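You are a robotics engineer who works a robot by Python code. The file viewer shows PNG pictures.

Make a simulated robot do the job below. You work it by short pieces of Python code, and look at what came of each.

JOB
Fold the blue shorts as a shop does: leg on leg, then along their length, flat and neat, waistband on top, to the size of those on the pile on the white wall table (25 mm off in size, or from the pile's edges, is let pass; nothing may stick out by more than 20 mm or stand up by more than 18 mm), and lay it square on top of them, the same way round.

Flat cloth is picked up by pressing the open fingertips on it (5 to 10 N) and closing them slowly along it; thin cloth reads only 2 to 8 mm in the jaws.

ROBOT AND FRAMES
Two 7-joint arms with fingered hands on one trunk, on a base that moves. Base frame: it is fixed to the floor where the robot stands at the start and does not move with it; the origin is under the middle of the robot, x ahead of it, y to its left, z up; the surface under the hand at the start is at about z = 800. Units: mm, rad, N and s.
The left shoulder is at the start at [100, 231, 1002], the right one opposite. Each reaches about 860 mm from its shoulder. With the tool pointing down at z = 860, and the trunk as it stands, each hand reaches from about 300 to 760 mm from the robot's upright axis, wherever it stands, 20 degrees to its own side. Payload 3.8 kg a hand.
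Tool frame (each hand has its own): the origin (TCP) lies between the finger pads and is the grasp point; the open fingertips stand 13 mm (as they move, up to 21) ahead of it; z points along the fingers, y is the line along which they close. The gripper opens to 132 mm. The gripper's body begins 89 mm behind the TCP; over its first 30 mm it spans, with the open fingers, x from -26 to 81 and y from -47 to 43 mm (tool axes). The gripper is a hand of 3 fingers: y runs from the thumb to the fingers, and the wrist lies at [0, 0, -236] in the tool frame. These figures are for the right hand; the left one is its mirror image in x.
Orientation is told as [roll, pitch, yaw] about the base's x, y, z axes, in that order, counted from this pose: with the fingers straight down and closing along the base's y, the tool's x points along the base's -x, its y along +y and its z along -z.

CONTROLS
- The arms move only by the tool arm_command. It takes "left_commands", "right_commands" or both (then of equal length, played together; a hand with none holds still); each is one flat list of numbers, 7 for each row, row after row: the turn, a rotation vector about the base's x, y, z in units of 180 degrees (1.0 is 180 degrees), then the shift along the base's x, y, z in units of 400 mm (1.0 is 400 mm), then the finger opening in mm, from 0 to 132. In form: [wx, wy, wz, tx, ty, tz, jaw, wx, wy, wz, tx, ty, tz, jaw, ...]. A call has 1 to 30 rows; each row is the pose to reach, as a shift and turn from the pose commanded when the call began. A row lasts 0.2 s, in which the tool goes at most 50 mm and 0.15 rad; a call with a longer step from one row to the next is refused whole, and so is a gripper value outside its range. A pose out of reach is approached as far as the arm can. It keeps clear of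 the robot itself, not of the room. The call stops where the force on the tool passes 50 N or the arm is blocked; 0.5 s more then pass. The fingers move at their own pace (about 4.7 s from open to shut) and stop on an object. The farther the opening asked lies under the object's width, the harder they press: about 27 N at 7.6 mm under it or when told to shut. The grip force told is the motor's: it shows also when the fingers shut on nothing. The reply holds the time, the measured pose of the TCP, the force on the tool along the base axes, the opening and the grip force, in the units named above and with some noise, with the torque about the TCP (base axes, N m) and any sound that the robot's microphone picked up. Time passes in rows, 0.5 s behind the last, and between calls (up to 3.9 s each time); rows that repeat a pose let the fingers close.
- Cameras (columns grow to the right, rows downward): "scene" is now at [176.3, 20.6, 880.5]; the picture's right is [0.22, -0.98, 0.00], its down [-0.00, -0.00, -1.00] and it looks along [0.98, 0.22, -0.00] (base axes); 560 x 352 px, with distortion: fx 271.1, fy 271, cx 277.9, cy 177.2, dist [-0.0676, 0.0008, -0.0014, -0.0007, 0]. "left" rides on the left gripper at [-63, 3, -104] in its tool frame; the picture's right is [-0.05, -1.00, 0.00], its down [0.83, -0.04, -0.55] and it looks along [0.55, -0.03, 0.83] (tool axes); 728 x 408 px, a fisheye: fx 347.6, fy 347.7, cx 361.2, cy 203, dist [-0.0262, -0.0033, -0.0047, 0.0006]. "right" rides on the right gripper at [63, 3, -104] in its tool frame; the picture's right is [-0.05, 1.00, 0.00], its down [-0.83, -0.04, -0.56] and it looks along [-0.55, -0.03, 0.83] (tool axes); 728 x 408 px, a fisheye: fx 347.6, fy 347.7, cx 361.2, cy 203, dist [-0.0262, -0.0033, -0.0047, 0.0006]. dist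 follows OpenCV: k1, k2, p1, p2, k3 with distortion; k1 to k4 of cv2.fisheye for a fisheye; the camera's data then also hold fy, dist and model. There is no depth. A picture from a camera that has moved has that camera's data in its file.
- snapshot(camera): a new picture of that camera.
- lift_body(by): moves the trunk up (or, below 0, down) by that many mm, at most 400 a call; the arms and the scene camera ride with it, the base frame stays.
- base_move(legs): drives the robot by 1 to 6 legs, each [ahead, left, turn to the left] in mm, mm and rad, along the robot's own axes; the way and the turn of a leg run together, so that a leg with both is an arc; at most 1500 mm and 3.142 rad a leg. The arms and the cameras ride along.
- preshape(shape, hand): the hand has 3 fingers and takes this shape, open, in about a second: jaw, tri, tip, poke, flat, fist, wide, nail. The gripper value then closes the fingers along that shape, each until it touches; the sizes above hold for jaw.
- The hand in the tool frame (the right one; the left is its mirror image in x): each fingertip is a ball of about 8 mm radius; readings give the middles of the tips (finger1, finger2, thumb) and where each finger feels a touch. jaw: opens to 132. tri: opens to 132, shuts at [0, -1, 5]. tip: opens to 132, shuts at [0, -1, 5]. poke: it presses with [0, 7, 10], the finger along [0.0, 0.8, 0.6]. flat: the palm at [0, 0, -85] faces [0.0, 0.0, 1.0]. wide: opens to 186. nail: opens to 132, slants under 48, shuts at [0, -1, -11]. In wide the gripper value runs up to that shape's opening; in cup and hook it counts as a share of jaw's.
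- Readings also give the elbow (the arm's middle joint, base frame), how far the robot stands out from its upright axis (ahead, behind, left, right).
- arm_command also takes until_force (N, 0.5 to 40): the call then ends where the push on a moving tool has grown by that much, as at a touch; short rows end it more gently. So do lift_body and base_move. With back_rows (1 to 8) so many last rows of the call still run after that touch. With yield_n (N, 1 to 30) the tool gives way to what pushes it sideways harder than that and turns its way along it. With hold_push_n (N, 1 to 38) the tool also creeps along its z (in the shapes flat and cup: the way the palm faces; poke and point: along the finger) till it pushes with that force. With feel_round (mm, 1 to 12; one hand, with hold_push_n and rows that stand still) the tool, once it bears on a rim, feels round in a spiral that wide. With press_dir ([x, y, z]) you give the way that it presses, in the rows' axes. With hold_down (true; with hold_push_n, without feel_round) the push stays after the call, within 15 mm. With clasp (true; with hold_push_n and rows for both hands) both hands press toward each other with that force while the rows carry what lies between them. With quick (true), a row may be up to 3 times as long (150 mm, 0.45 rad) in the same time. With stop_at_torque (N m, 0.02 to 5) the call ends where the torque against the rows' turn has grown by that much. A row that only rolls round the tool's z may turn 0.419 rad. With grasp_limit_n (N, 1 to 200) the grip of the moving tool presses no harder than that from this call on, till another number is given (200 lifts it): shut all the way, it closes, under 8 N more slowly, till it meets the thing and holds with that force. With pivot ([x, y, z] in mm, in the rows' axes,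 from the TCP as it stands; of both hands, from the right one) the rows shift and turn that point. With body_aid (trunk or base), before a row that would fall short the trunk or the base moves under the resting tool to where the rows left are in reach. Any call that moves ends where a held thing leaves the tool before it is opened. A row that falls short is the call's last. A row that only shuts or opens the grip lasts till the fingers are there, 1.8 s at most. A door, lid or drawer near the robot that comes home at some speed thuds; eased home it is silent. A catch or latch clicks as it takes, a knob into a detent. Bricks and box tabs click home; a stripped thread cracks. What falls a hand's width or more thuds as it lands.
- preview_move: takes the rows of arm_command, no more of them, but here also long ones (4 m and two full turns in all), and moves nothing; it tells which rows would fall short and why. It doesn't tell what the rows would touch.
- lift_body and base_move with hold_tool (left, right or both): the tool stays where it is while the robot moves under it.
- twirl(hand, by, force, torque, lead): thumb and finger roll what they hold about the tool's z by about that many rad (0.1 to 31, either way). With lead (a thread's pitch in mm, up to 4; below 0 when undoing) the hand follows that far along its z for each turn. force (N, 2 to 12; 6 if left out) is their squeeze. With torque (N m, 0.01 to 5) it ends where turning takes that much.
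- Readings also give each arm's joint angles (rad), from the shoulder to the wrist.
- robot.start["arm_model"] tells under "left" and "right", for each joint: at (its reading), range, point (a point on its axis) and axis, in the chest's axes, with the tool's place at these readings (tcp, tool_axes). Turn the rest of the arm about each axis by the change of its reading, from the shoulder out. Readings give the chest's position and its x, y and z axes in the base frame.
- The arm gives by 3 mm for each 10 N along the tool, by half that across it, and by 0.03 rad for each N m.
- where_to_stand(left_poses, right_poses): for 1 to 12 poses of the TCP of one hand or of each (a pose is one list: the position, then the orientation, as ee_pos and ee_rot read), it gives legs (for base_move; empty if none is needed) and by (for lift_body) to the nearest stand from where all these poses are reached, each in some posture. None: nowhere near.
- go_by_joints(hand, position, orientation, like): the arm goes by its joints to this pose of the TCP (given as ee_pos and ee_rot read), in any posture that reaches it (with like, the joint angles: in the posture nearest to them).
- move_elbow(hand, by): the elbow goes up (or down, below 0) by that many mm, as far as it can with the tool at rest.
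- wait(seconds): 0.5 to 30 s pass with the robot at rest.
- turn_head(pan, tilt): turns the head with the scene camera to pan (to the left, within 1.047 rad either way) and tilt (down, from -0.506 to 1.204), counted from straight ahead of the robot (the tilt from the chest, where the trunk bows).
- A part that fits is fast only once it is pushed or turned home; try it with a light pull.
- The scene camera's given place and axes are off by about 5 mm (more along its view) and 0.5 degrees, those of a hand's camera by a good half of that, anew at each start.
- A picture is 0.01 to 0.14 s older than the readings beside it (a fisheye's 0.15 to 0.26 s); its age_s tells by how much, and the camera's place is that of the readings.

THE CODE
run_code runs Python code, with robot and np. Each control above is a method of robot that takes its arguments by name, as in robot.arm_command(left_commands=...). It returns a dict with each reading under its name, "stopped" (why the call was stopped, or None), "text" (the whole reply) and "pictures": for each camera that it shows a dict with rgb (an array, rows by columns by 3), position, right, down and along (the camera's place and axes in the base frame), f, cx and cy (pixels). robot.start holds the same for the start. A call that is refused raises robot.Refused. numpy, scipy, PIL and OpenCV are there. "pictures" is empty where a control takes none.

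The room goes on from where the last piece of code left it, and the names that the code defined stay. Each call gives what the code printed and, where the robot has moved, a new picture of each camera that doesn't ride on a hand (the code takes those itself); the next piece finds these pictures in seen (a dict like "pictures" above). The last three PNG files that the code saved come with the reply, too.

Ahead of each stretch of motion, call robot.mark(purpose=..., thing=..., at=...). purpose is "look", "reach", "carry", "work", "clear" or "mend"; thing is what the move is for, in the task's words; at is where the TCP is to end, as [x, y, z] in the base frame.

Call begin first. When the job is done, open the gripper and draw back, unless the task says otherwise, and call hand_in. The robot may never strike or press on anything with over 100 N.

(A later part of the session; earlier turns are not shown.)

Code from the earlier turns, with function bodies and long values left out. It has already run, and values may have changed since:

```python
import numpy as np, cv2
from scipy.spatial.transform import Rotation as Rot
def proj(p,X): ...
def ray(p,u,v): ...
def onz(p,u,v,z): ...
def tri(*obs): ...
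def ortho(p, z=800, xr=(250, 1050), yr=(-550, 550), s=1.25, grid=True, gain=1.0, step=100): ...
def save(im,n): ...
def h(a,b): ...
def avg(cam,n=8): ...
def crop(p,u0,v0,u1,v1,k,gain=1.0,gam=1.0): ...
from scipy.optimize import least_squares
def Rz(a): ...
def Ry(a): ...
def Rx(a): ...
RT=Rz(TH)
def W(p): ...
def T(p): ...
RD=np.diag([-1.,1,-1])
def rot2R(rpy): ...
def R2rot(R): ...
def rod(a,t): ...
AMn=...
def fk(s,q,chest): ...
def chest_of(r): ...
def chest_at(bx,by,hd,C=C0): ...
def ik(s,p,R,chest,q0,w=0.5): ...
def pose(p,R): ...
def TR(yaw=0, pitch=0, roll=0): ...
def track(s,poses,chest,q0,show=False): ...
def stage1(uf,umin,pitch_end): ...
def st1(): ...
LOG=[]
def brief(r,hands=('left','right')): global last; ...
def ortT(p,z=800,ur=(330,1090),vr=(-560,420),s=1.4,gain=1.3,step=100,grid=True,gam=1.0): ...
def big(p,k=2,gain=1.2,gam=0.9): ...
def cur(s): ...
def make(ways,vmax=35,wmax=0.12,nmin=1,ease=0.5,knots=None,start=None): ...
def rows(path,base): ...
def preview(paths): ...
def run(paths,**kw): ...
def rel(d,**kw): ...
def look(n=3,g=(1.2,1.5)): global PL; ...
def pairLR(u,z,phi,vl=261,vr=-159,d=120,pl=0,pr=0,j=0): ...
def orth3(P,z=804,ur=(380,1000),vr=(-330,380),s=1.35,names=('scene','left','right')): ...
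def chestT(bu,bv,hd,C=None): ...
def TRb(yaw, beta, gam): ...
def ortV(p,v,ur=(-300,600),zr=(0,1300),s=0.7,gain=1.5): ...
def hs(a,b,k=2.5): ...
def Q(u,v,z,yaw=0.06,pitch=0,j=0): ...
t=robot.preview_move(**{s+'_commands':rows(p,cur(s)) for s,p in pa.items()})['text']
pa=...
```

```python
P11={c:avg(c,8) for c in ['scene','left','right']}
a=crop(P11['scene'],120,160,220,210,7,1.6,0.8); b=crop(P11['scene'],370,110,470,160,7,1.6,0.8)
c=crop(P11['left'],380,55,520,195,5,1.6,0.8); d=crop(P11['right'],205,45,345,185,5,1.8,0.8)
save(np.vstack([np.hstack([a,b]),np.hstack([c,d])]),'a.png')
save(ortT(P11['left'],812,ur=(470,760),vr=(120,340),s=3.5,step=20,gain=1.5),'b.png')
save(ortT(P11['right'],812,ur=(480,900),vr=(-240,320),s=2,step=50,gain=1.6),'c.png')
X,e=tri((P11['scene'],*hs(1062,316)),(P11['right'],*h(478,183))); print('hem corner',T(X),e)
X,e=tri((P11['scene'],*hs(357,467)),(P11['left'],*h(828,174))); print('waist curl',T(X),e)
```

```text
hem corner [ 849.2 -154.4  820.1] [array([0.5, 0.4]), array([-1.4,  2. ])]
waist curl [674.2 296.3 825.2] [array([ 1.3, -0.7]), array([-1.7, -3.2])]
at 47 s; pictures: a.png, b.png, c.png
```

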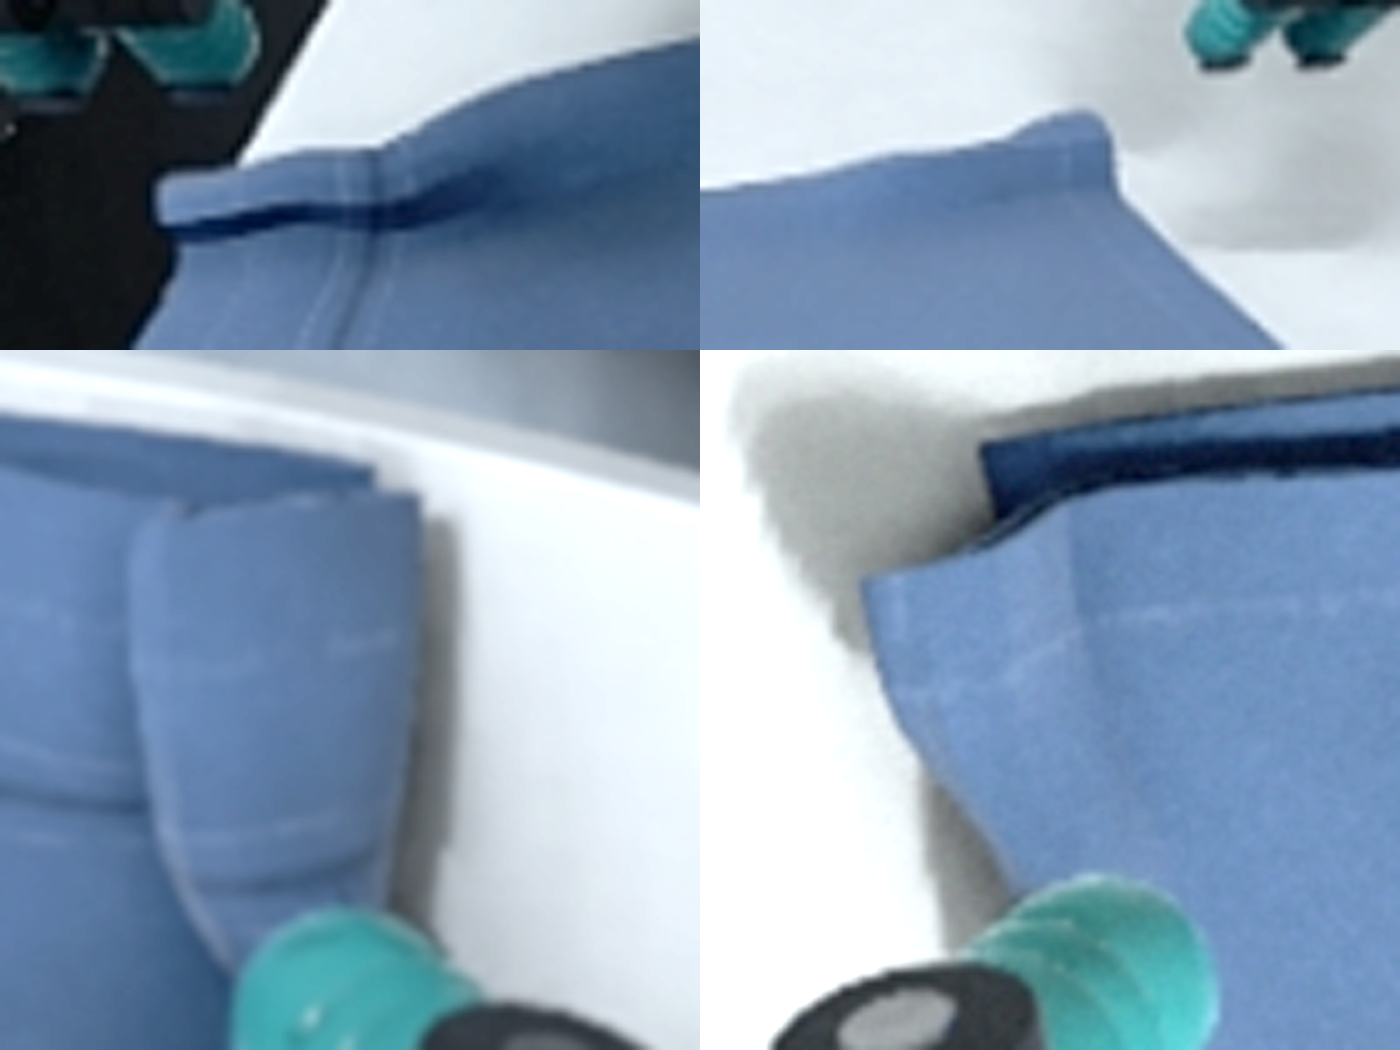

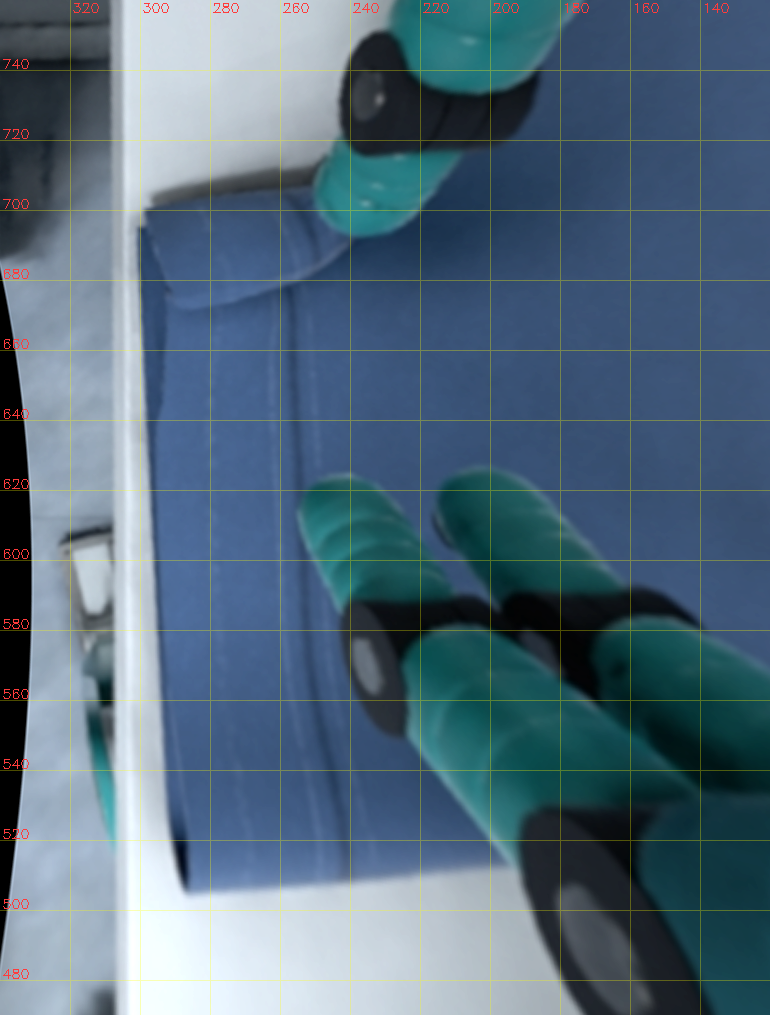

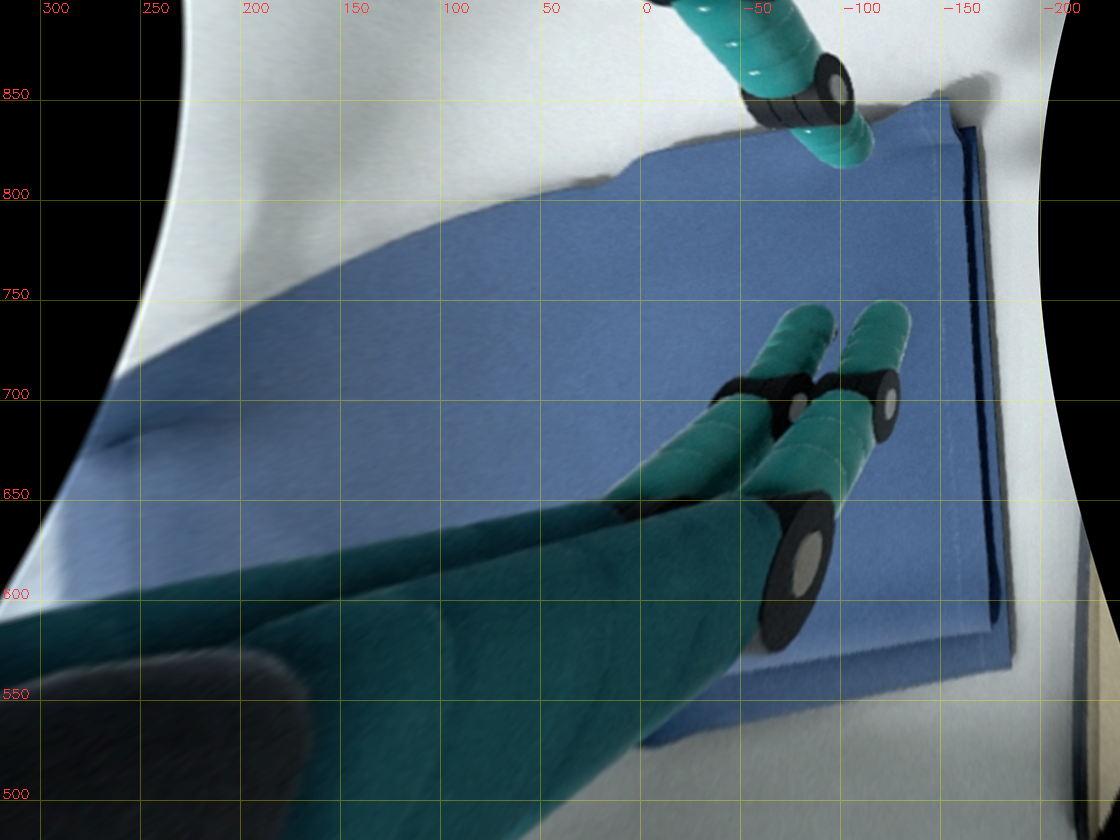

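```python
for r in LOG[3:8]:
    print(r['time'],[ (T(r[s+'_ft_force']).round(1).tolist(), (T(r[s+'_wrist_torque'])*100).round(0).tolist()) for s in ['left','right']])
print(LOG[5]['text'])
def G(u,v,z,beta=0,yaw=0.0,j=0,gam=0):   # closing along v, fingers on the +v side; beta tips the fingertips towards -v
    return (W([u,v,z]),RT@Rz(yaw)@Rx(-np.radians(beta))@Ry(np.radians(gam))@RD,j)
def segd(a,b,c,d):
    t=np.linspace(0,1,15); A=a[None]+t[:,None]*(b-a); B=c[None]+t[:,None]*(d-c)
    return np.linalg.norm(A[:,None]-B[None],axis=2).min()
def simulate(seq,q=None,show=True):
    q=q or {s:np.array(last[s+'_joint angles']) for s in ['left','right']}
    prev=None; worst=dict(e=0,ev=0,q6=0,dd=999)
    for st,Lw,Rw in seq:
        if prev is None: prev=(st,cur('left')+(0,),cur('right')+(0,))
        for t in np.linspace(0,1,5)[1:]:
            stt=(1-t)*np.array(prev[0])+t*np.array(st); ch=chestT(stt[0],stt[1],stt[2]); pts={}; E={}
            for s,a,b in [('left',prev[1],Lw),('right',prev[2],Rw)]:
                p=(1-t)*a[0]+t*b[0]; R=Rot.from_rotvec(t*Rot.from_matrix(b[1]@a[1].T).as_rotvec()).as_matrix()@a[1]
                q[s],e,er=ik(s,p,R,ch,q[s]); pts[s]=fk(s,q[s],ch)[2]; E[s]=e
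            dd=min(segd(pts['left'][3],pts['left'][5],pts['right'][3],pts['right'][5]),segd(pts['left'][3],pts['left'][5],pts['right'][5],Rw[0]))
            worst['e']=max(worst['e'],*E.values()); worst['ev']=min(worst['ev'],T(pts['right'][3])[1]); worst['q6']=max(worst['q6'],q['right'][5]); worst['dd']=min(worst['dd'],dd)
        if show: print(np.round(st,2).tolist(),T(Rw[0]),'err %.0f %.0f'%(E['left'],E['right']),'L',np.round(q['left'],1).tolist(),'R',np.round(q['right'],1).tolist(),'elbR',T(pts['right'][3]).round(),'elbL',T(pts['left'][3]).round(),'dd %.0f'%dd)
        prev=(st,Lw,Rw)
    return worst
S1=(207,120,0.167)
def seq2(S2,bs=(25,50,55,50,45,45)):
    def pr(v,z,b,u=492): return G(u+145,v+3,z,b),G(u,v,z,b)
    return [(S1,G(675,272,865,4,0.06),G(530,263,865,4,0.06)),(S1,G(675,262,820,8,0.06),G(530,253,820,8,0.06)),
     (S1,*pr(50,1040,bs[0],530)),(S2,*pr(50,1040,bs[0],530)),(S2,*pr(-160,1280,bs[1],500)),(S2,*pr(-330,1275,bs[2])),(S2,*pr(-460,1100,bs[3])),(S2,*pr(-350,950,bs[4])),(S2,*pr(-248,848,bs[5]))]
print(simulate(seq2((170,20,-0.6))))
```

```text
10.6 [([-0.4, -0.2, 0.2], [3.0, -6.0, 0.0]), ([0.2, 0.4, -0.1], [-7.0, 3.0, -1.0])]
11.9 [([-0.2, 0.3, -0.2], [-5.0, -3.0, 1.0]), ([0.3, 0.1, -0.4], [-1.0, 4.0, -1.0])]
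13.5 [([-0.6, 0.4, 5.9], [2.0, -17.0, 2.0]), ([-0.5, -0.7, 7.6], [-8.0, -27.0, -3.0])]
19.5 [([-1.2, -1.4, 6.1], [3.0, -8.0, 0.0]), ([0.8, 1.7, 6.2], [-4.0, -0.0, 1.0])]
22.3 [([-0.5, -1.3, 0.0], [4.0, -7.0, 0.0]), ([0.6, 1.3, -0.9], [-6.0, 1.0, 1.0])]
time: 13.5
left_ee_pos: [506.0, 328.5, 817.4]
left_ee_rot: [-0.005, -0.003, 1.702]
left_ft_force: [-0.6, 0.3, 5.9]
left_mean force: [-0.4, 0.17, 3.32]
left_wrist_torque: [0.04, -0.17, 0.02]
left_finger_gap: 42.0
left_gripper_force: 0.1
left_shape: jaw
left_fingertips: [[-11.9, 28.9, 5.7], [12.2, 29.4, 5.1], [0.0, -28.9, 2.6]]
left_joint angles: [1.929, 0.599, -2.093, 1.363, -1.127, 0.897, 0.944]
left_elbow: [320.0, 482.9, 1229.0]
right_ee_pos: [440.7, -107.4, 816.6]
right_ee_rot: [-0.012, 0.003, 1.696]
right_ft_force: [-0.4, -0.8, 7.6]
right_mean force: [0.19, -0.2, 3.38]
right_wrist_torque: [-0.04, -0.28, -0.03]
right_finger_gap: 42.0
right_gripper_force: 0.0
right_shape: jaw
right_fingertips: [[11.7, 28.9, 5.4], [-11.7, 29.1, 5.5], [-0.3, -29.1, 4.0]]
right_joint angles: [1.682, 1.393, -1.932, 1.963, -1.611, 0.935, 0.897]
right_elbow: [286.8, -295.1, 1228.0]
left joints allow a turn about the tool's z of: [4.014, -2.269]
right joints allow a turn about the tool's z of: [2.094, -3.84]
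trunk travel left (down, up): [-461.0, 21.0]
robot x, y, heading: [-4.9, 164.6, 0.124]
stands out: [600.0, 280.0, 350.0, 580.0]
chest position: [-5.9, 166.9, 1166.2]
chest axes: [[0.9688, 0.1215, -0.2158], [-0.1245, 0.9922, -0.0002], [0.2141, 0.027, 0.9764]]
head pan, tilt: [-0.201, 0.618]
[207.0, 120.0, 0.17] [530. 263. 865.] err 0 21 L [1.9, 0.7, -1.9, 1.6, -1.3, 1.0, -0.6] R [1.2, 0.1, -0.9, 1.6, -2.2, 2.0, 3.0] elbR [534.  -8. 986.] elbL [ 503.  490. 1241.] dd 109
[207.0, 120.0, 0.17] [530. 253. 820.] err 0 16 L [1.8, 0.7, -1.9, 1.6, -1.3, 0.9, -0.6] R [1.1, 0.1, -0.9, 1.6, -2.3, 2.0, 3.0] elbR [519.  -8. 967.] elbL [ 508.  491. 1208.] dd 115
[207.0, 120.0, 0.17] [ 530.   50. 1040.] err 0 0 L [2.1, 0.5, -1.5, 1.4, -1.0, 1.1, -0.5] R [2.8, 0.6, -2.3, 2.1, -0.7, 1.1, 2.9] elbR [ 452.  -46. 1466.] elbL [ 517.  405. 1282.] dd 125
[170.0, 20.0, -0.6] [ 530.   50. 1040.] err 0 0 L [2.0, 1.9, -1.7, 2.2, -1.1, 1.1, -0.4] R [2.8, -0.3, -1.8, 1.0, -0.7, 1.5, 2.5] elbR [ 326.  -51. 1340.] elbL [ 547.  422. 1277.] dd 132
[170.0, 20.0, -0.6] [ 500. -160. 1280.] err 0 0 L [2.3, 1.5, -1.5, 1.8, -0.9, 1.0, -0.1] R [3.0, 0.2, -1.9, 1.3, -1.0, 1.9, 2.1] elbR [ 253. -145. 1461.] elbL [ 600.  305. 1342.] dd 144
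[170.0, 20.0, -0.6] [ 492. -330. 1275.] err 0 0 L [2.3, 1.0, -1.5, 1.5, -1.1, 0.7, 0.0] R [2.9, 0.5, -2.1, 1.6, -1.2, 1.7, 2.1] elbR [ 221. -245. 1478.] elbL [ 614.  160. 1356.] dd 145
[170.0, 20.0, -0.6] [ 492. -460. 1100.] err 0 0 L [2.0, 0.6, -1.6, 1.1, -1.1, 0.6, -0.0] R [2.6, 0.7, -2.3, 1.8, -1.5, 1.4, 2.3] elbR [ 252. -340. 1419.] elbL [ 602.   20. 1273.] dd 145
[170.0, 20.0, -0.6] [ 492. -350.  950.] err 0 0 L [2.0, 0.7, -2.0, 1.6, -1.5, 0.3, 0.3] R [2.4, 0.4, -2.2, 1.8, -1.5, 1.3, 2.7] elbR [ 338. -297. 1347.] elbL [ 635.   81. 1263.] dd 145
[170.0, 20.0, -0.6] [ 492. -248.  848.] err 0 0 L [1.6, 1.0, -1.8, 1.8, -2.2, 0.3, 0.7] R [2.2, 0.0, -2.2, 1.6, -1.5, 1.3, 2.9] elbR [ 390. -224. 1257.] elbL [ 665.  177. 1169.] dd 145
{'e': np.float64(43.344974300205216), 'ev': np.float64(-339.82697892439745), 'q6': np.float64(1.9971299999999998), 'dd': np.float64(70.5923891604288)}
at 47 s; pictures: none, as the robot has not moved
```

```python
def family(s,p,R,ch,n=40):
    rng=np.random.default_rng(0); m=AMn[s]; out=[]
    for i in range(n):
        qq=rng.uniform(m['rng'][:,0],m['rng'][:,1]); qq[3]=1.5
        q,e,er=ik(s,p,R,ch,qq,w=0.02)
        if e<0.5 and er<0.01:
            mar=np.minimum(q-m['rng'][:,0],m['rng'][:,1]-q).min(); out.append((mar,q,T(fk(s,q,ch)[2][3])))
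    out.sort(key=lambda x:-x[0]); return out
p,R,_=G(530,260,820,5,0.06,gam=-5)
for mar,q,el in family('right',p,R,chest_of(last))[:14]: print('%.2f'%mar,np.round(q,2).tolist(),el)
pa=make({'left':[G(675,272,875,4,0.06,40,gam=5)],'right':[G(530,263,875,4,0.06,40,gam=-5)]},vmax=35,wmax=0.13)
preview(pa)
```

```text
0.55 [1.66, 0.25, -1.52, 1.67, 1.34, -1.46, 0.32] [ 588.    -0.3 1124.4]
0.51 [1.63, 0.24, -1.49, 1.67, 1.31, -1.5, 0.32] [ 587.    -2.8 1114.9]
0.51 [2.2, 0.12, -2.06, 1.66, 1.88, -0.83, 0.3] [ 542.6   74.8 1270. ]
0.39 [1.52, 0.23, -1.38, 1.66, 1.22, -1.61, 0.28] [ 580.7   -9.4 1082.7]
0.39 [1.52, 0.23, -1.38, 1.66, 1.21, -1.62, 0.28] [ 580.2   -9.7 1080.9]
0.35 [1.48, 0.22, -1.34, 1.66, 1.18, -1.66, 0.26] [ 577.1  -11.3 1070.3]
0.22 [1.9, 0.23, -1.76, 1.66, -1.59, 1.19, -2.78] [ 582.5   26.1 1195.3]
0.20 [1.73, 0.25, -1.59, 1.67, -1.74, 1.38, -2.8] [ 588.8    6.  1145.4]
0.20 [1.72, 0.25, -1.58, 1.67, -1.75, 1.4, -2.8] [ 588.8    4.9 1142. ]
0.16 [1.57, 0.24, -1.44, 1.66, -1.87, 1.55, -2.84] [ 584.4   -6.5 1099. ]
0.12 [2.56, -0.17, -2.41, 1.64, -0.39, 0.46, 2.88] [ 442.5  150.1 1316.1]
0.02 [1.16, 0.08, -1.02, 1.66, 0.81, -1.98, 0.04] [524.5  -9.3 977.9]
0.01 [2.7, -0.34, -2.55, 1.63, -2.85, -0.45, -0.8] [ 388.1  180.2 1309.9]
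18 rows; every row is in reach
left fingertips at the last pose, as now bent (base frame): [[641.0, 385.0, 867.0], [617.0, 381.0, 869.0], [640.0, 327.0, 873.0]]
right fingertips at the last pose, as now bent (base frame): [[475.0, 354.0, 868.0], [499.0, 358.0, 870.0], [498.0, 300.0, 874.0]]
at 47 s; pictures: scene
```

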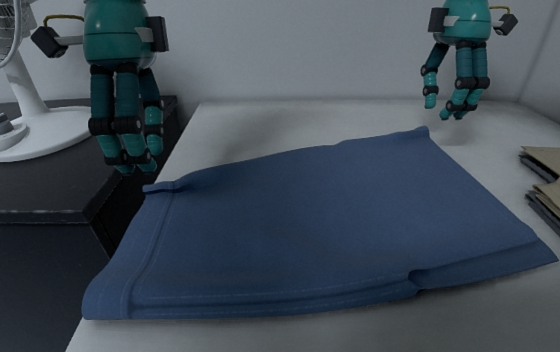

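```python
def H(u,v,z,beta,psi,gam,yaw=0.0,j=0):
    # psi: the hand's own turn to its corner; beta: tip about the waistband's line; yaw: the waistband's direction
    return (W([u,v,z]),RT@Rz(yaw)@Rx(-np.radians(beta))@Rz(np.radians(psi))@Ry(np.radians(gam))@RD,j)
def HL(u,v,z,beta,yaw=0.06,j=0): return H(u,v,z,beta,0,4,yaw,j)
def HR(u,v,z,beta,yaw=0.06,j=0): return H(u,v,z,beta,25,-4,yaw,j)
def seq2(S2,bs=(25,50,55,50,45,45)):
    def pr(v,z,b,u=505): return HL(u+130,v+3,z,b,0),HR(u,v,z,b,0)
    return [(S1,HL(671,282,865,4),HR(530,274,865,4)),(S1,HL(672,260,820,9),HR(542,252,820,9)),
     (S1,*pr(50,1040,bs[0],540)),(S2,*pr(50,1040,bs[0],540)),(S2,*pr(-160,1280,bs[1],520)),(S2,*pr(-330,1275,bs[2])),(S2,*pr(-460,1100,bs[3])),(S2,*pr(-350,950,bs[4])),(S2,*pr(-248,848,bs[5]))]
print(simulate(seq2((170,40,-0.55))))
pa=make({'left':[HL(669,279,885,4,0.06+0.5,42),HL(671,282,862,4,j=43)],'right':[HR(590,190,900,4,0.06+0.35,50),HR(530,274,862,4,j=53)]},vmax=38,wmax=0.13)
preview(pa)
ch=chest_of(last)
for s in pa: o=track(s,[(p,R) for p,R,j in pa[s][::3]+pa[s][-1:]],ch,last[s+'_joint angles'],True)
```

```text
[207.0, 120.0, 0.17] [530. 274. 865.] err 0 0 L [1.9, 0.7, -1.8, 1.5, -1.2, 1.1, -0.6] R [1.4, 0.2, -1.1, 1.7, -2.0, 1.8, 2.9] elbR [ 569.   -6. 1045.] elbL [ 503.  495. 1232.] dd 145
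[207.0, 120.0, 0.17] [542. 252. 820.] err 0 0 L [1.8, 0.7, -1.8, 1.5, -1.2, 1.0, -0.7] R [1.4, 0.2, -1.2, 1.6, -2.1, 1.8, 2.9] elbR [ 565.  -14. 1032.] elbL [ 509.  491. 1197.] dd 138
[207.0, 120.0, 0.17] [ 540.   50. 1040.] err 0 0 L [2.1, 0.5, -1.5, 1.3, -0.9, 1.1, -0.6] R [2.2, 0.8, -1.6, 2.2, -1.1, 1.6, 2.9] elbR [ 568. -139. 1345.] elbL [ 520.  400. 1275.] dd 139
[170.0, 40.0, -0.55] [ 540.   50. 1040.] err 0 0 L [2.0, 1.7, -1.7, 2.1, -1.1, 1.1, -0.4] R [2.4, -0.1, -1.5, 1.2, -1.3, 1.7, 2.3] elbR [ 382. -115. 1303.] elbL [ 563.  423. 1283.] dd 151
[170.0, 40.0, -0.55] [ 520. -160. 1280.] err 0 0 L [2.2, 1.3, -1.4, 1.7, -0.8, 1.0, -0.2] R [2.8, 0.4, -1.7, 1.3, -1.2, 2.0, 1.8] elbR [ 287. -188. 1446.] elbL [ 602.  302. 1343.] dd 160
[170.0, 40.0, -0.55] [ 505. -330. 1275.] err 0 0 L [2.2, 0.9, -1.5, 1.3, -0.9, 0.8, -0.2] R [2.7, 0.7, -1.9, 1.6, -1.4, 1.9, 1.7] elbR [ 240. -302. 1448.] elbL [ 606.  155. 1346.] dd 161
[170.0, 40.0, -0.55] [ 505. -460. 1100.] err 0 0 L [2.0, 0.4, -1.5, 0.8, -1.0, 0.7, -0.3] R [2.4, 0.9, -2.0, 1.8, -1.7, 1.6, 1.8] elbR [ 239. -397. 1373.] elbL [ 574.   12. 1247.] dd 158
[170.0, 40.0, -0.55] [ 505. -350.  950.] err 0 0 L [1.9, 0.6, -1.8, 1.4, -1.1, 0.4, -0.1] R [2.2, 0.6, -2.0, 1.9, -1.8, 1.5, 2.2] elbR [ 328. -361. 1304.] elbL [ 629.   96. 1228.] dd 162
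[170.0, 40.0, -0.55] [ 505. -248.  848.] err 0 0 L [1.8, 0.8, -2.0, 1.6, -1.6, 0.1, 0.2] R [2.0, 0.3, -2.0, 1.7, -1.8, 1.5, 2.5] elbR [ 391. -285. 1219.] elbL [ 648.  150. 1207.] dd 162
{'e': np.float64(5.023048191629296), 'ev': np.float64(-396.6875085868442), 'q6': np.float64(1.9971299999999998), 'dd': np.float64(133.01061461739008)}
18 rows; every row is in reach
left fingertips at the last pose, as now bent (base frame): [[635.0, 394.0, 854.0], [612.0, 390.0, 856.0], [634.0, 336.0, 860.0]]
right fingertips at the last pose, as now bent (base frame): [[465.0, 355.0, 856.0], [484.0, 369.0, 856.0], [508.0, 316.0, 860.0]]
left [664.1 271.6 885.7] err 0.0 0.00 [2.03, 0.63, -2.01, 1.43, -0.97, 1.12, 0.78] elb [ 507.9  447.7 1265.5] wr [ 702.5  274.4 1118.8]
left [665.1 273.1 885.7] err 0.0 0.00 [2.03, 0.68, -1.99, 1.51, -1.05, 1.05, 0.66] elb [ 502.6  460.4 1270.1] wr [ 688.1  279.5 1120.7]
left [666.4 275.1 885.6] err 0.0 0.00 [2.02, 0.73, -1.97, 1.58, -1.13, 0.99, 0.44] elb [ 496.7  476.1 1269.9] wr [ 675.7  288.2 1121.3]
left [667.9 277.4 885.3] err 0.0 0.00 [1.98, 0.77, -1.93, 1.61, -1.18, 0.98, 0.12] elb [ 492.6  489.8 1263.3] wr [ 671.7  297.4 1120.7]
left [669.3 279.5 883.8] err 0.0 0.00 [1.94, 0.78, -1.88, 1.59, -1.19, 1.02, -0.22] elb [ 492.2  496.3 1253.3] wr [ 675.9  302.4 1118.9]
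left [670.5 281.2 869.9] err 0.0 0.00 [1.9, 0.76, -1.85, 1.55, -1.21, 1.05, -0.52] elb [ 496.7  493.9 1237.9] wr [ 683.   301.4 1105. ]
left [671. 282. 862.] err 0.0 0.00 [1.88, 0.74, -1.84, 1.52, -1.22, 1.07, -0.66] elb [ 499.4  490.9 1230.3] wr [ 686.5  299.4 1097.1]
right [ 781.6 -118.   888.8] err 0.0 0.00 [1.27, 1.08, -0.96, 1.36, -1.65, 1.64, 0.66] elb [ 553.8 -283.4 1128.4] wr [ 802.8 -117.8 1124.2]
right [738.8 -45.7 894.3] err 0.0 0.00 [1.27, 1.05, -0.95, 1.63, -1.69, 1.64, 1.09] elb [ 557.1 -276.4 1121.6] wr [ 748.   -46.3 1130.4]
right [684.1  44.3 898.4] err 0.0 0.00 [1.3, 0.91, -0.98, 1.83, -1.78, 1.68, 1.62] elb [ 575.8 -234.6 1106.1] wr [ 679.6   44.4 1134.7]
right [627.7 133.3 899.9] err 0.0 0.00 [1.36, 0.67, -1.02, 1.9, -1.86, 1.76, 2.14] elb [ 593.6 -159.3 1088.1] wr [ 613.3  135.3 1135.8]
right [578.7 206.5 898.2] err 0.0 0.00 [1.41, 0.43, -1.06, 1.85, -1.93, 1.83, 2.54] elb [ 592.8  -81.8 1074.3] wr [ 561.   209.6 1133.9]
right [544.4 254.7 875.2] err 0.0 0.00 [1.41, 0.25, -1.1, 1.74, -2.0, 1.84, 2.8] elb [ 576.8  -28.4 1056.3] wr [ 527.9  261.5 1110.9]
right [530. 274. 862.] err 0.0 0.00 [1.4, 0.17, -1.13, 1.68, -2.03, 1.83, 2.9] elb [ 566.7   -7.6 1047.7] wr [ 514.6  282.6 1097.7]
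at 47 s; pictures: scene
```

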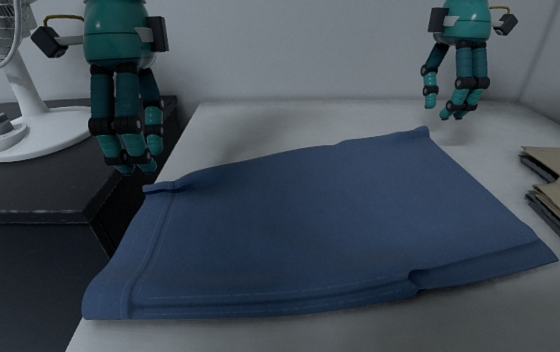

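```python
robot.mark(purpose='reach',thing='both ends of the waistband of the blue shorts',at=W([530,274,822]).tolist())
r=run(pa); P12=look()
a=ortT(P12['left'],812,ur=(600,760),vr=(200,350),s=4.5,step=20,gain=1.5); b=ortT(P12['right'],812,ur=(460,620),vr=(200,350),s=4.5,step=20,gain=1.7)
save(np.hstack([a,b]),'c.png')
```

```text
t 51.3 stopped None
  left T [670.9 281.4 862.3] z_ax [-0.07, -0.07, -1.0] y_ax [-0.06, 1.0, -0.07] F [-0.1 -0.5 -0.1] gap 41.6 grip 0.0 elb [ 499.6  491.  1229. ]
     q [1.87, 0.74, -1.83, 1.52, -1.23, 1.08, -0.65] tips [[-11.6, 29.2, 5.0], [11.6, 29.4, 4.3], [0.0, -29.9, 4.0]]
  right T [529.7 273.9 862.2] z_ax [0.06, -0.04, -1.0] y_ax [-0.48, 0.88, -0.06] F [ 0.2 -0.  -0.1] gap 52.4 grip 0.0 elb [ 576.7   -8.7 1072.1]
     q [1.48, 0.21, -1.2, 1.68, -1.94, 1.74, 2.94] tips [[12.4, 34.5, 5.0], [-11.2, 34.3, 4.9], [0.0, -34.0, 3.6]]
  base T [207. 120.] 0.167 chest [ 203.9  119.8 1166.6] pitch 0.217 out [580.0, 280.0, 390.0, 310.0] trunk [-461.0, 20.0]
   ["left joints allow a turn about the tool's z of: [2.269, -4.189]", "right joints allow a turn about the tool's z of: [0.175, -5.934]"]
at 51 s; pictures: scene, a.png, b.png, c.png
```

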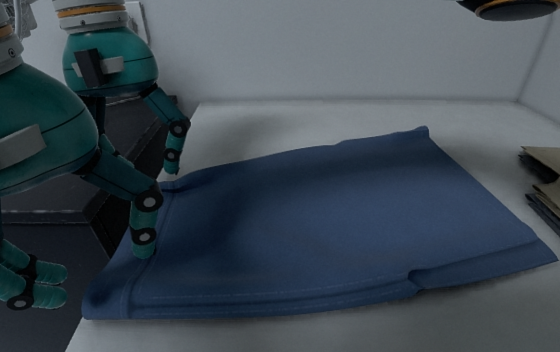

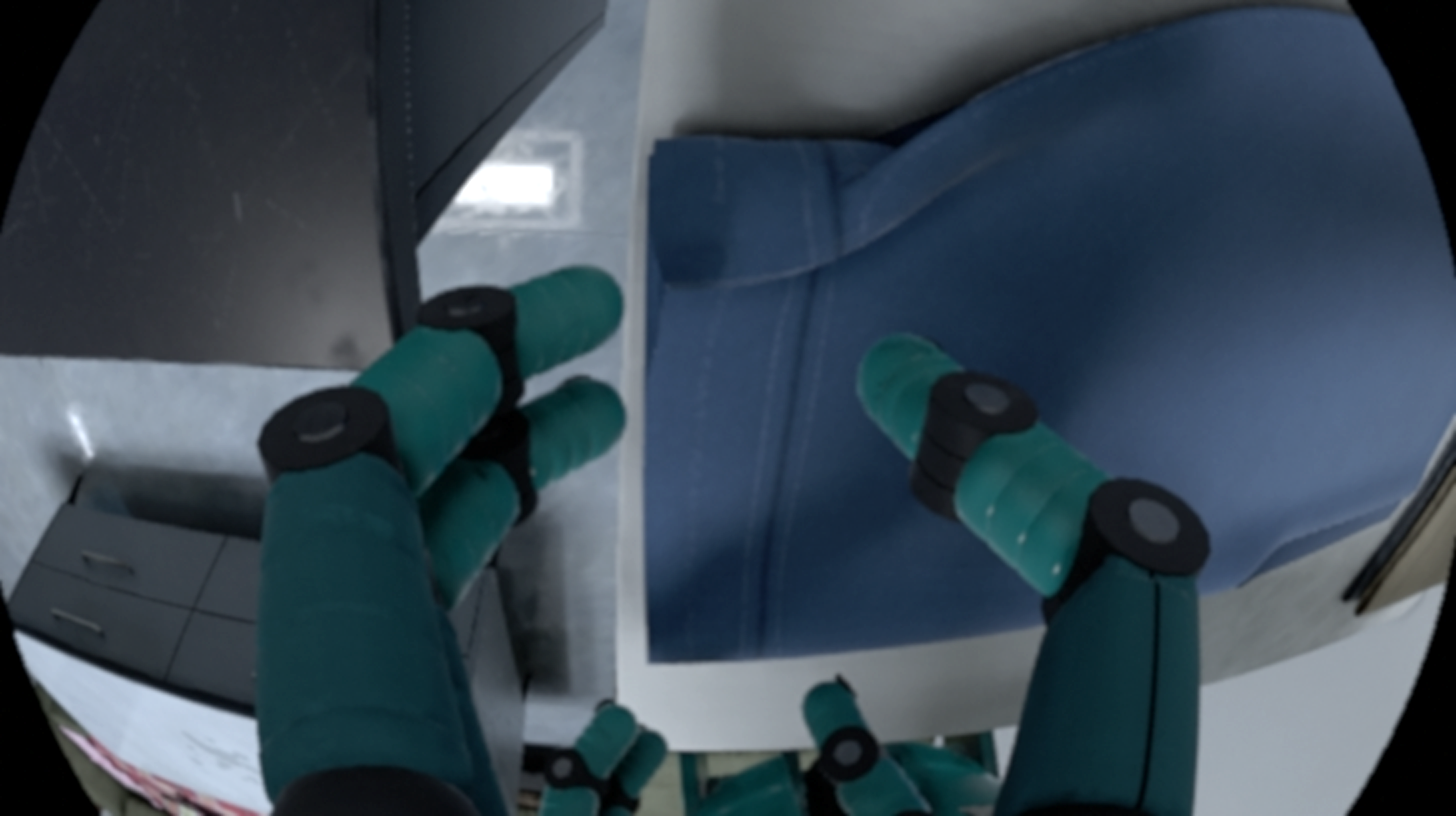

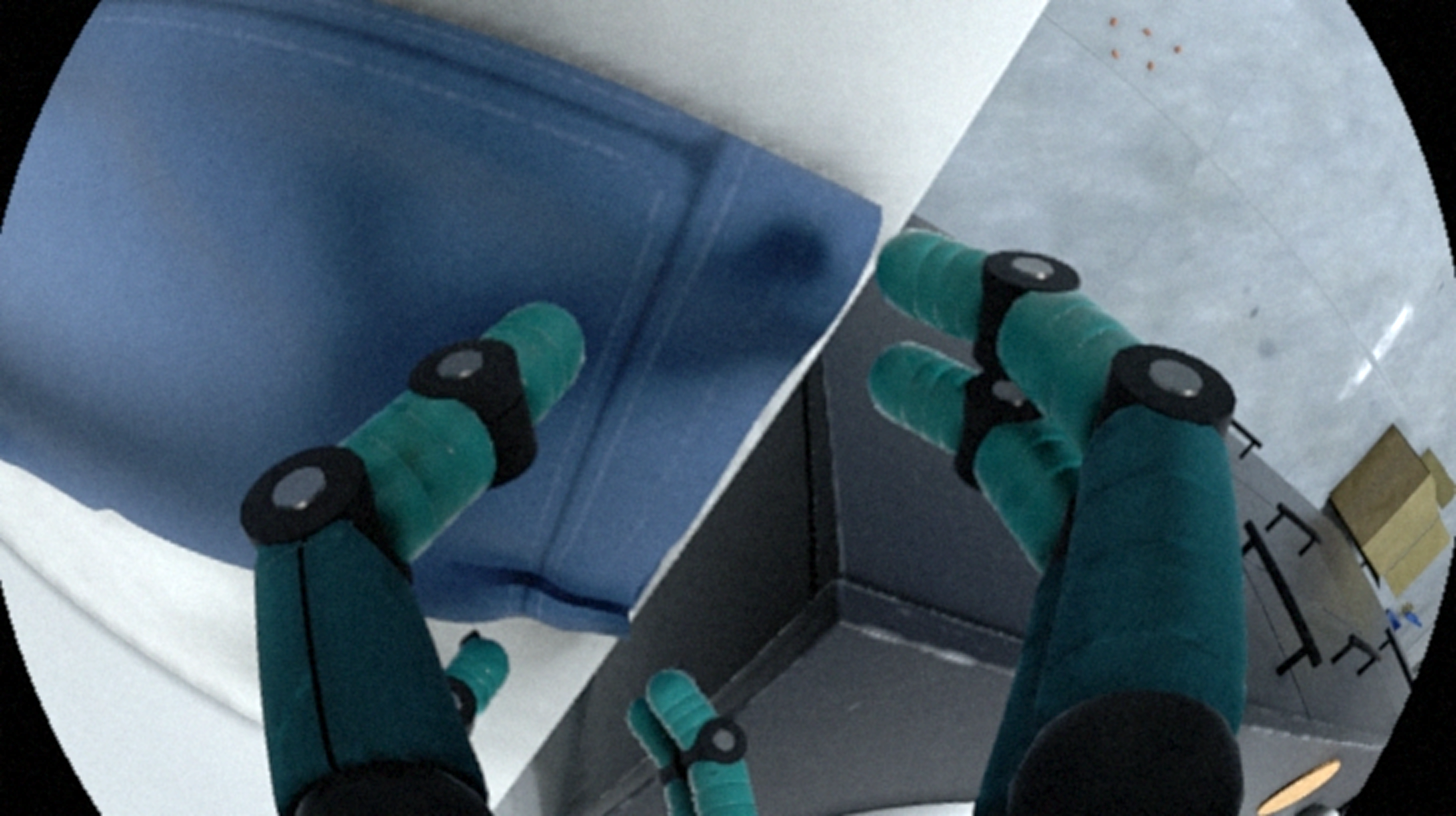

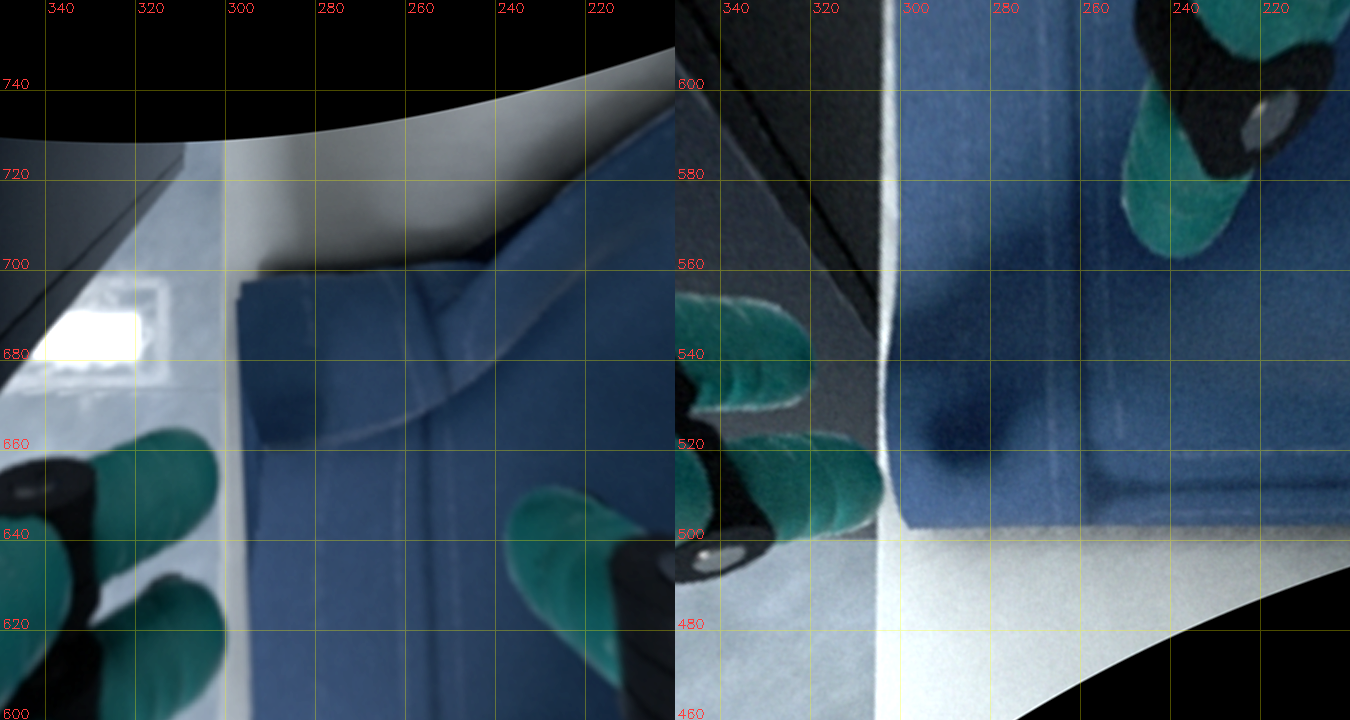

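```python
def overlay(p,pts,k=2,gain=1.5,name='a.png'):
    im=big(p,k,gain).copy()
    for X,rad,col in pts:
        uv=(proj(p,X)+0.5)*k-0.5; rr=rad*p['f']*k/np.linalg.norm(X-p['position'])
        cv2.circle(im,(int(uv[0]),int(uv[1])),int(rr),col,1)
    save(im,name)
def tips(s,p=None,R=None):
    if p is None: p,R=cur(s)
    return [p+R@np.array(t) for t in last[s+'_fingertips']]
tg={'left':HL(671,280,821,4),'right':HR(529,282,821,4)}
for s,n in [('left','a.png'),('right','b.png')]:
    overlay(P12[s],[(X,8,(255,0,0)) for X in tips(s)]+[(X-[0,0,8],4,(255,255,0)) for X in tips(s,*tg[s][:2])],name=n)
pv={'left':[HL(672,260,822,9),HL(672,160,925,17),HL(672,55,1040,25),HL(660,-50,1160,40)],'right':[HR(542,256,822,9),HR(542,156,925,17),HR(542,50,1040,25),HR(530,-55,1160,40)]}
preview(pv)
```

```text
4 rows; right hand would fall short: row 3 (row 3: joint 6, 7 at its end (1 is at the shoulder); short by 137.0 mm and 0.122 rad; another posture of the arm reaches the last pose; with body_aid the robot looks for a place from which the rows are in reach)
left fingertips at the last pose, as now bent (base frame): [[669.0, 55.0, 1137.0], [645.0, 52.0, 1138.0], [665.0, 10.0, 1176.0]]
right fingertips at the last pose, as now bent (base frame): [[506.0, 25.0, 1139.0], [525.0, 37.0, 1134.0], [553.0, -10.0, 1178.0]]
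at 51 s; pictures: scene, a.png, b.png
```

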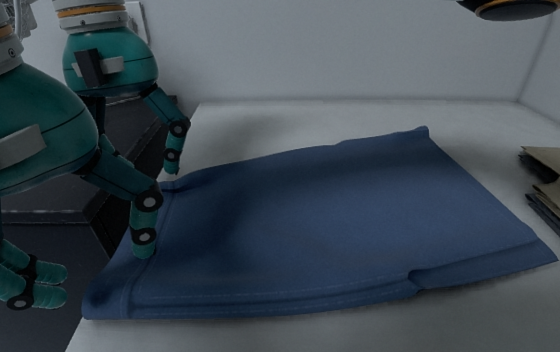

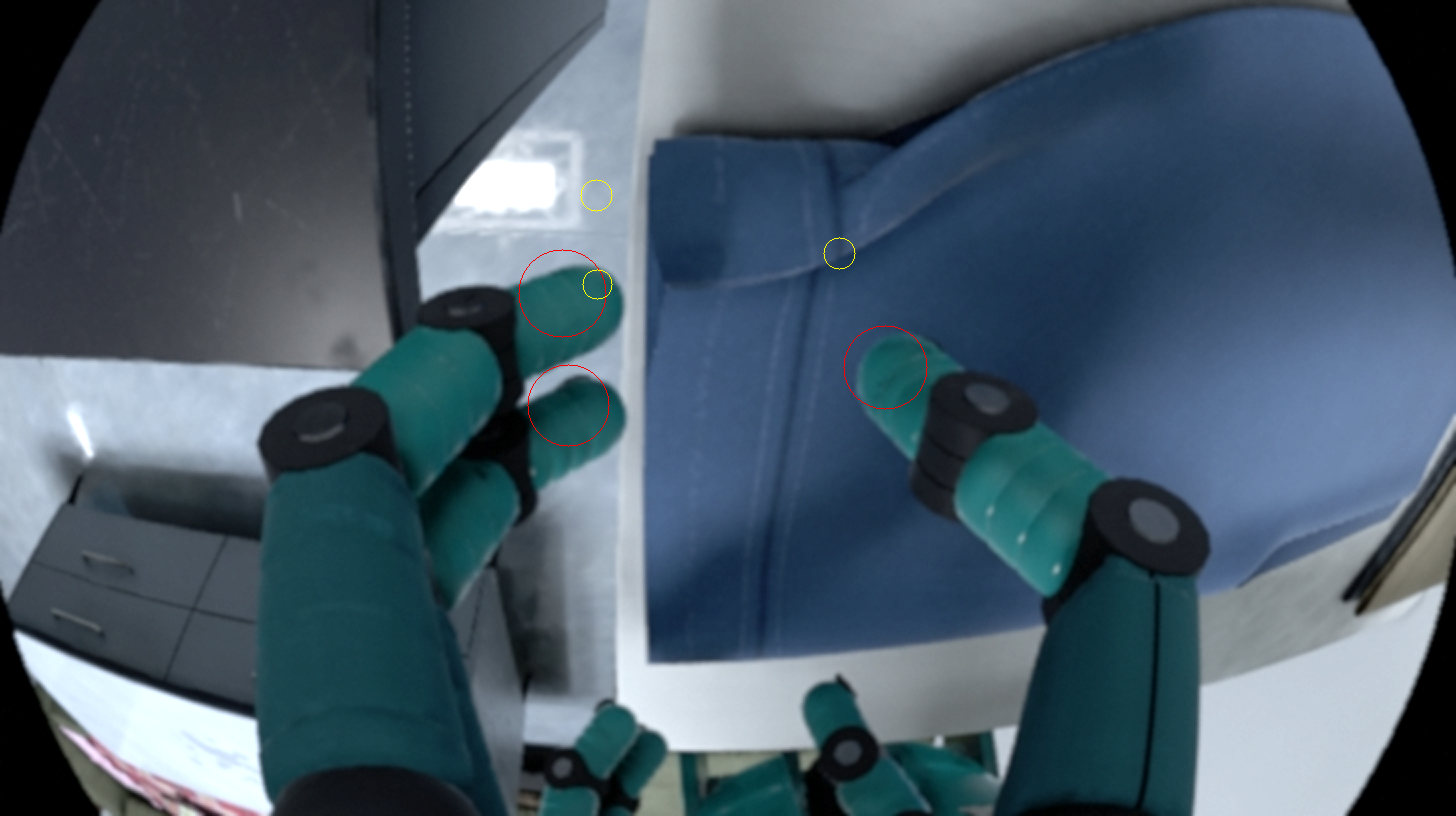

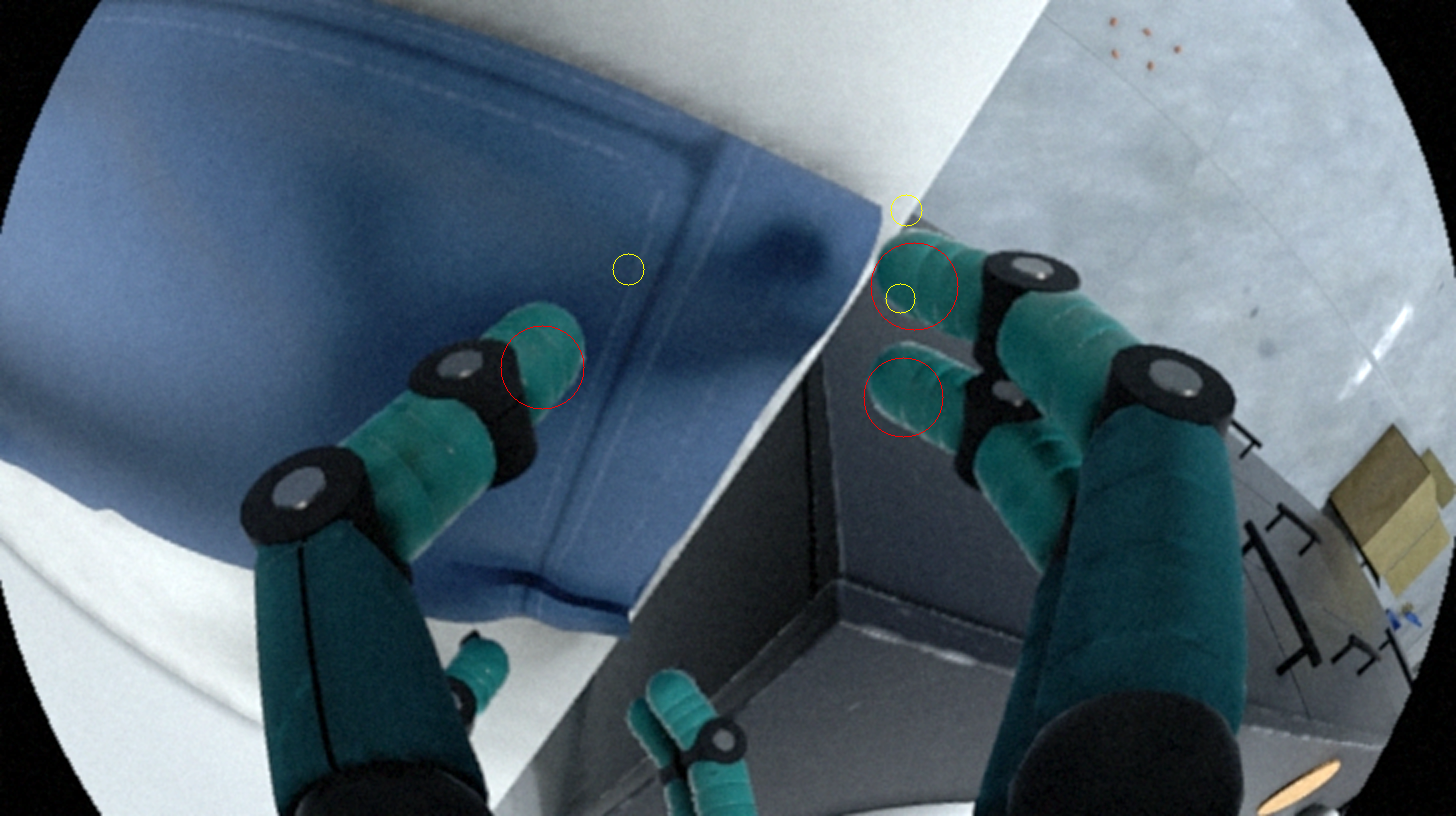

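```python
def swivel(s,p,R,ch,q,zs):
    m=AMn[s]; q=np.array(q)
    for z in zs:
        def f(x):
            pp,RR,pts=fk(s,x,ch); return np.r_[pp-p,200*Rot.from_matrix(RR@R.T).as_rotvec(),0.3*(pts[3][2]-z)]
        q=least_squares(f,q).x; print(z,np.round(q,2).tolist(),T(fk(s,q,ch)[2][3]))
    return q
ch=chest_of(last)
qq=swivel('right',*cur('right'),ch,last['right_joint angles'],[1100,1140,1180,1220,1260,1290,1310,1325])
print(simulate(seq2((170,40,-0.55))[1:],q={'left':np.array(last['left_joint angles']),'right':qq}))
```

```text
1100 [1.56, 0.24, -1.29, 1.68, -1.85, 1.64, 2.97] [ 585.4   -8.2 1100. ]
1140 [1.69, 0.27, -1.42, 1.68, -1.74, 1.5, 3.0] [ 591.6   -3.6 1140. ]
1180 [1.82, 0.28, -1.56, 1.68, -1.63, 1.35, 3.02] [ 591.3    5.2 1180. ]
1220 [1.96, 0.28, -1.69, 1.68, -1.51, 1.19, 3.02] [ 584.    18.3 1220. ]
1260 [2.11, 0.24, -1.84, 1.68, -1.36, 1.02, 2.99] [ 568.1   36.8 1260. ]
1290 [2.23, 0.2, -1.97, 1.68, -1.21, 0.88, 2.94] [ 548.1   55.7 1290. ]
1310 [2.32, 0.15, -2.07, 1.67, -1.08, 0.77, 2.87] [ 528.6   72.1 1310. ]
1325 [2.41, 0.1, -2.15, 1.67, -0.92, 0.68, 2.78] [ 508.1   88.1 1325. ]
[207.0, 120.0, 0.17] [542. 252. 820.] err 0 0 L [1.8, 0.7, -1.8, 1.5, -1.2, 1.0, -0.7] R [2.3, 0.0, -2.2, 1.6, -0.9, 0.7, 2.8] elbR [ 515.  104. 1295.] elbL [ 509.  491. 1196.] dd 137
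[207.0, 120.0, 0.17] [ 540.   50. 1040.] err 0 0 L [2.1, 0.5, -1.5, 1.3, -0.9, 1.1, -0.6] R [2.8, 0.6, -2.3, 2.1, -0.8, 1.1, 2.6] elbR [ 462.  -64. 1462.] elbL [ 520.  400. 1274.] dd 139
[170.0, 40.0, -0.55] [ 540.   50. 1040.] err 0 0 L [2.0, 1.7, -1.7, 2.1, -1.1, 1.1, -0.4] R [2.7, -0.1, -1.8, 1.2, -0.8, 1.4, 2.1] elbR [ 338.  -65. 1361.] elbL [ 563.  423. 1283.] dd 151
[170.0, 40.0, -0.55] [ 520. -160. 1280.] err 0 0 L [2.2, 1.3, -1.4, 1.7, -0.8, 1.0, -0.2] R [2.9, 0.3, -2.0, 1.3, -1.0, 1.8, 1.7] elbR [ 255. -144. 1469.] elbL [ 603.  302. 1342.] dd 160
[170.0, 40.0, -0.55] [ 505. -330. 1275.] err 0 0 L [2.2, 0.9, -1.5, 1.3, -0.9, 0.8, -0.2] R [2.9, 0.6, -2.2, 1.6, -1.2, 1.6, 1.6] elbR [ 217. -243. 1482.] elbL [ 606.  154. 1345.] dd 161
[170.0, 40.0, -0.55] [ 505. -460. 1100.] err 0 0 L [2.0, 0.4, -1.5, 0.8, -1.0, 0.7, -0.3] R [2.6, 0.8, -2.4, 1.8, -1.6, 1.3, 1.8] elbR [ 247. -337. 1423.] elbL [ 574.   12. 1247.] dd 158
[170.0, 40.0, -0.55] [ 505. -350.  950.] err 0 0 L [1.9, 0.6, -1.8, 1.4, -1.1, 0.4, -0.1] R [2.4, 0.5, -2.3, 1.9, -1.6, 1.2, 2.3] elbR [ 338. -296. 1355.] elbL [ 629.   97. 1227.] dd 162
[170.0, 40.0, -0.55] [ 505. -248.  848.] err 0 0 L [1.8, 0.8, -2.0, 1.6, -1.6, 0.1, 0.2] R [2.2, 0.1, -2.2, 1.7, -1.6, 1.3, 2.5] elbR [ 396. -223. 1268.] elbL [ 648.  151. 1207.] dd 162
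{'e': np.float64(0.007479084298945291), 'ev': np.float64(-336.7745841030873), 'q6': np.float64(1.7964434668649667), 'dd': np.float64(137.48633577988224)}
at 51 s; pictures: none, as the robot has not moved
```

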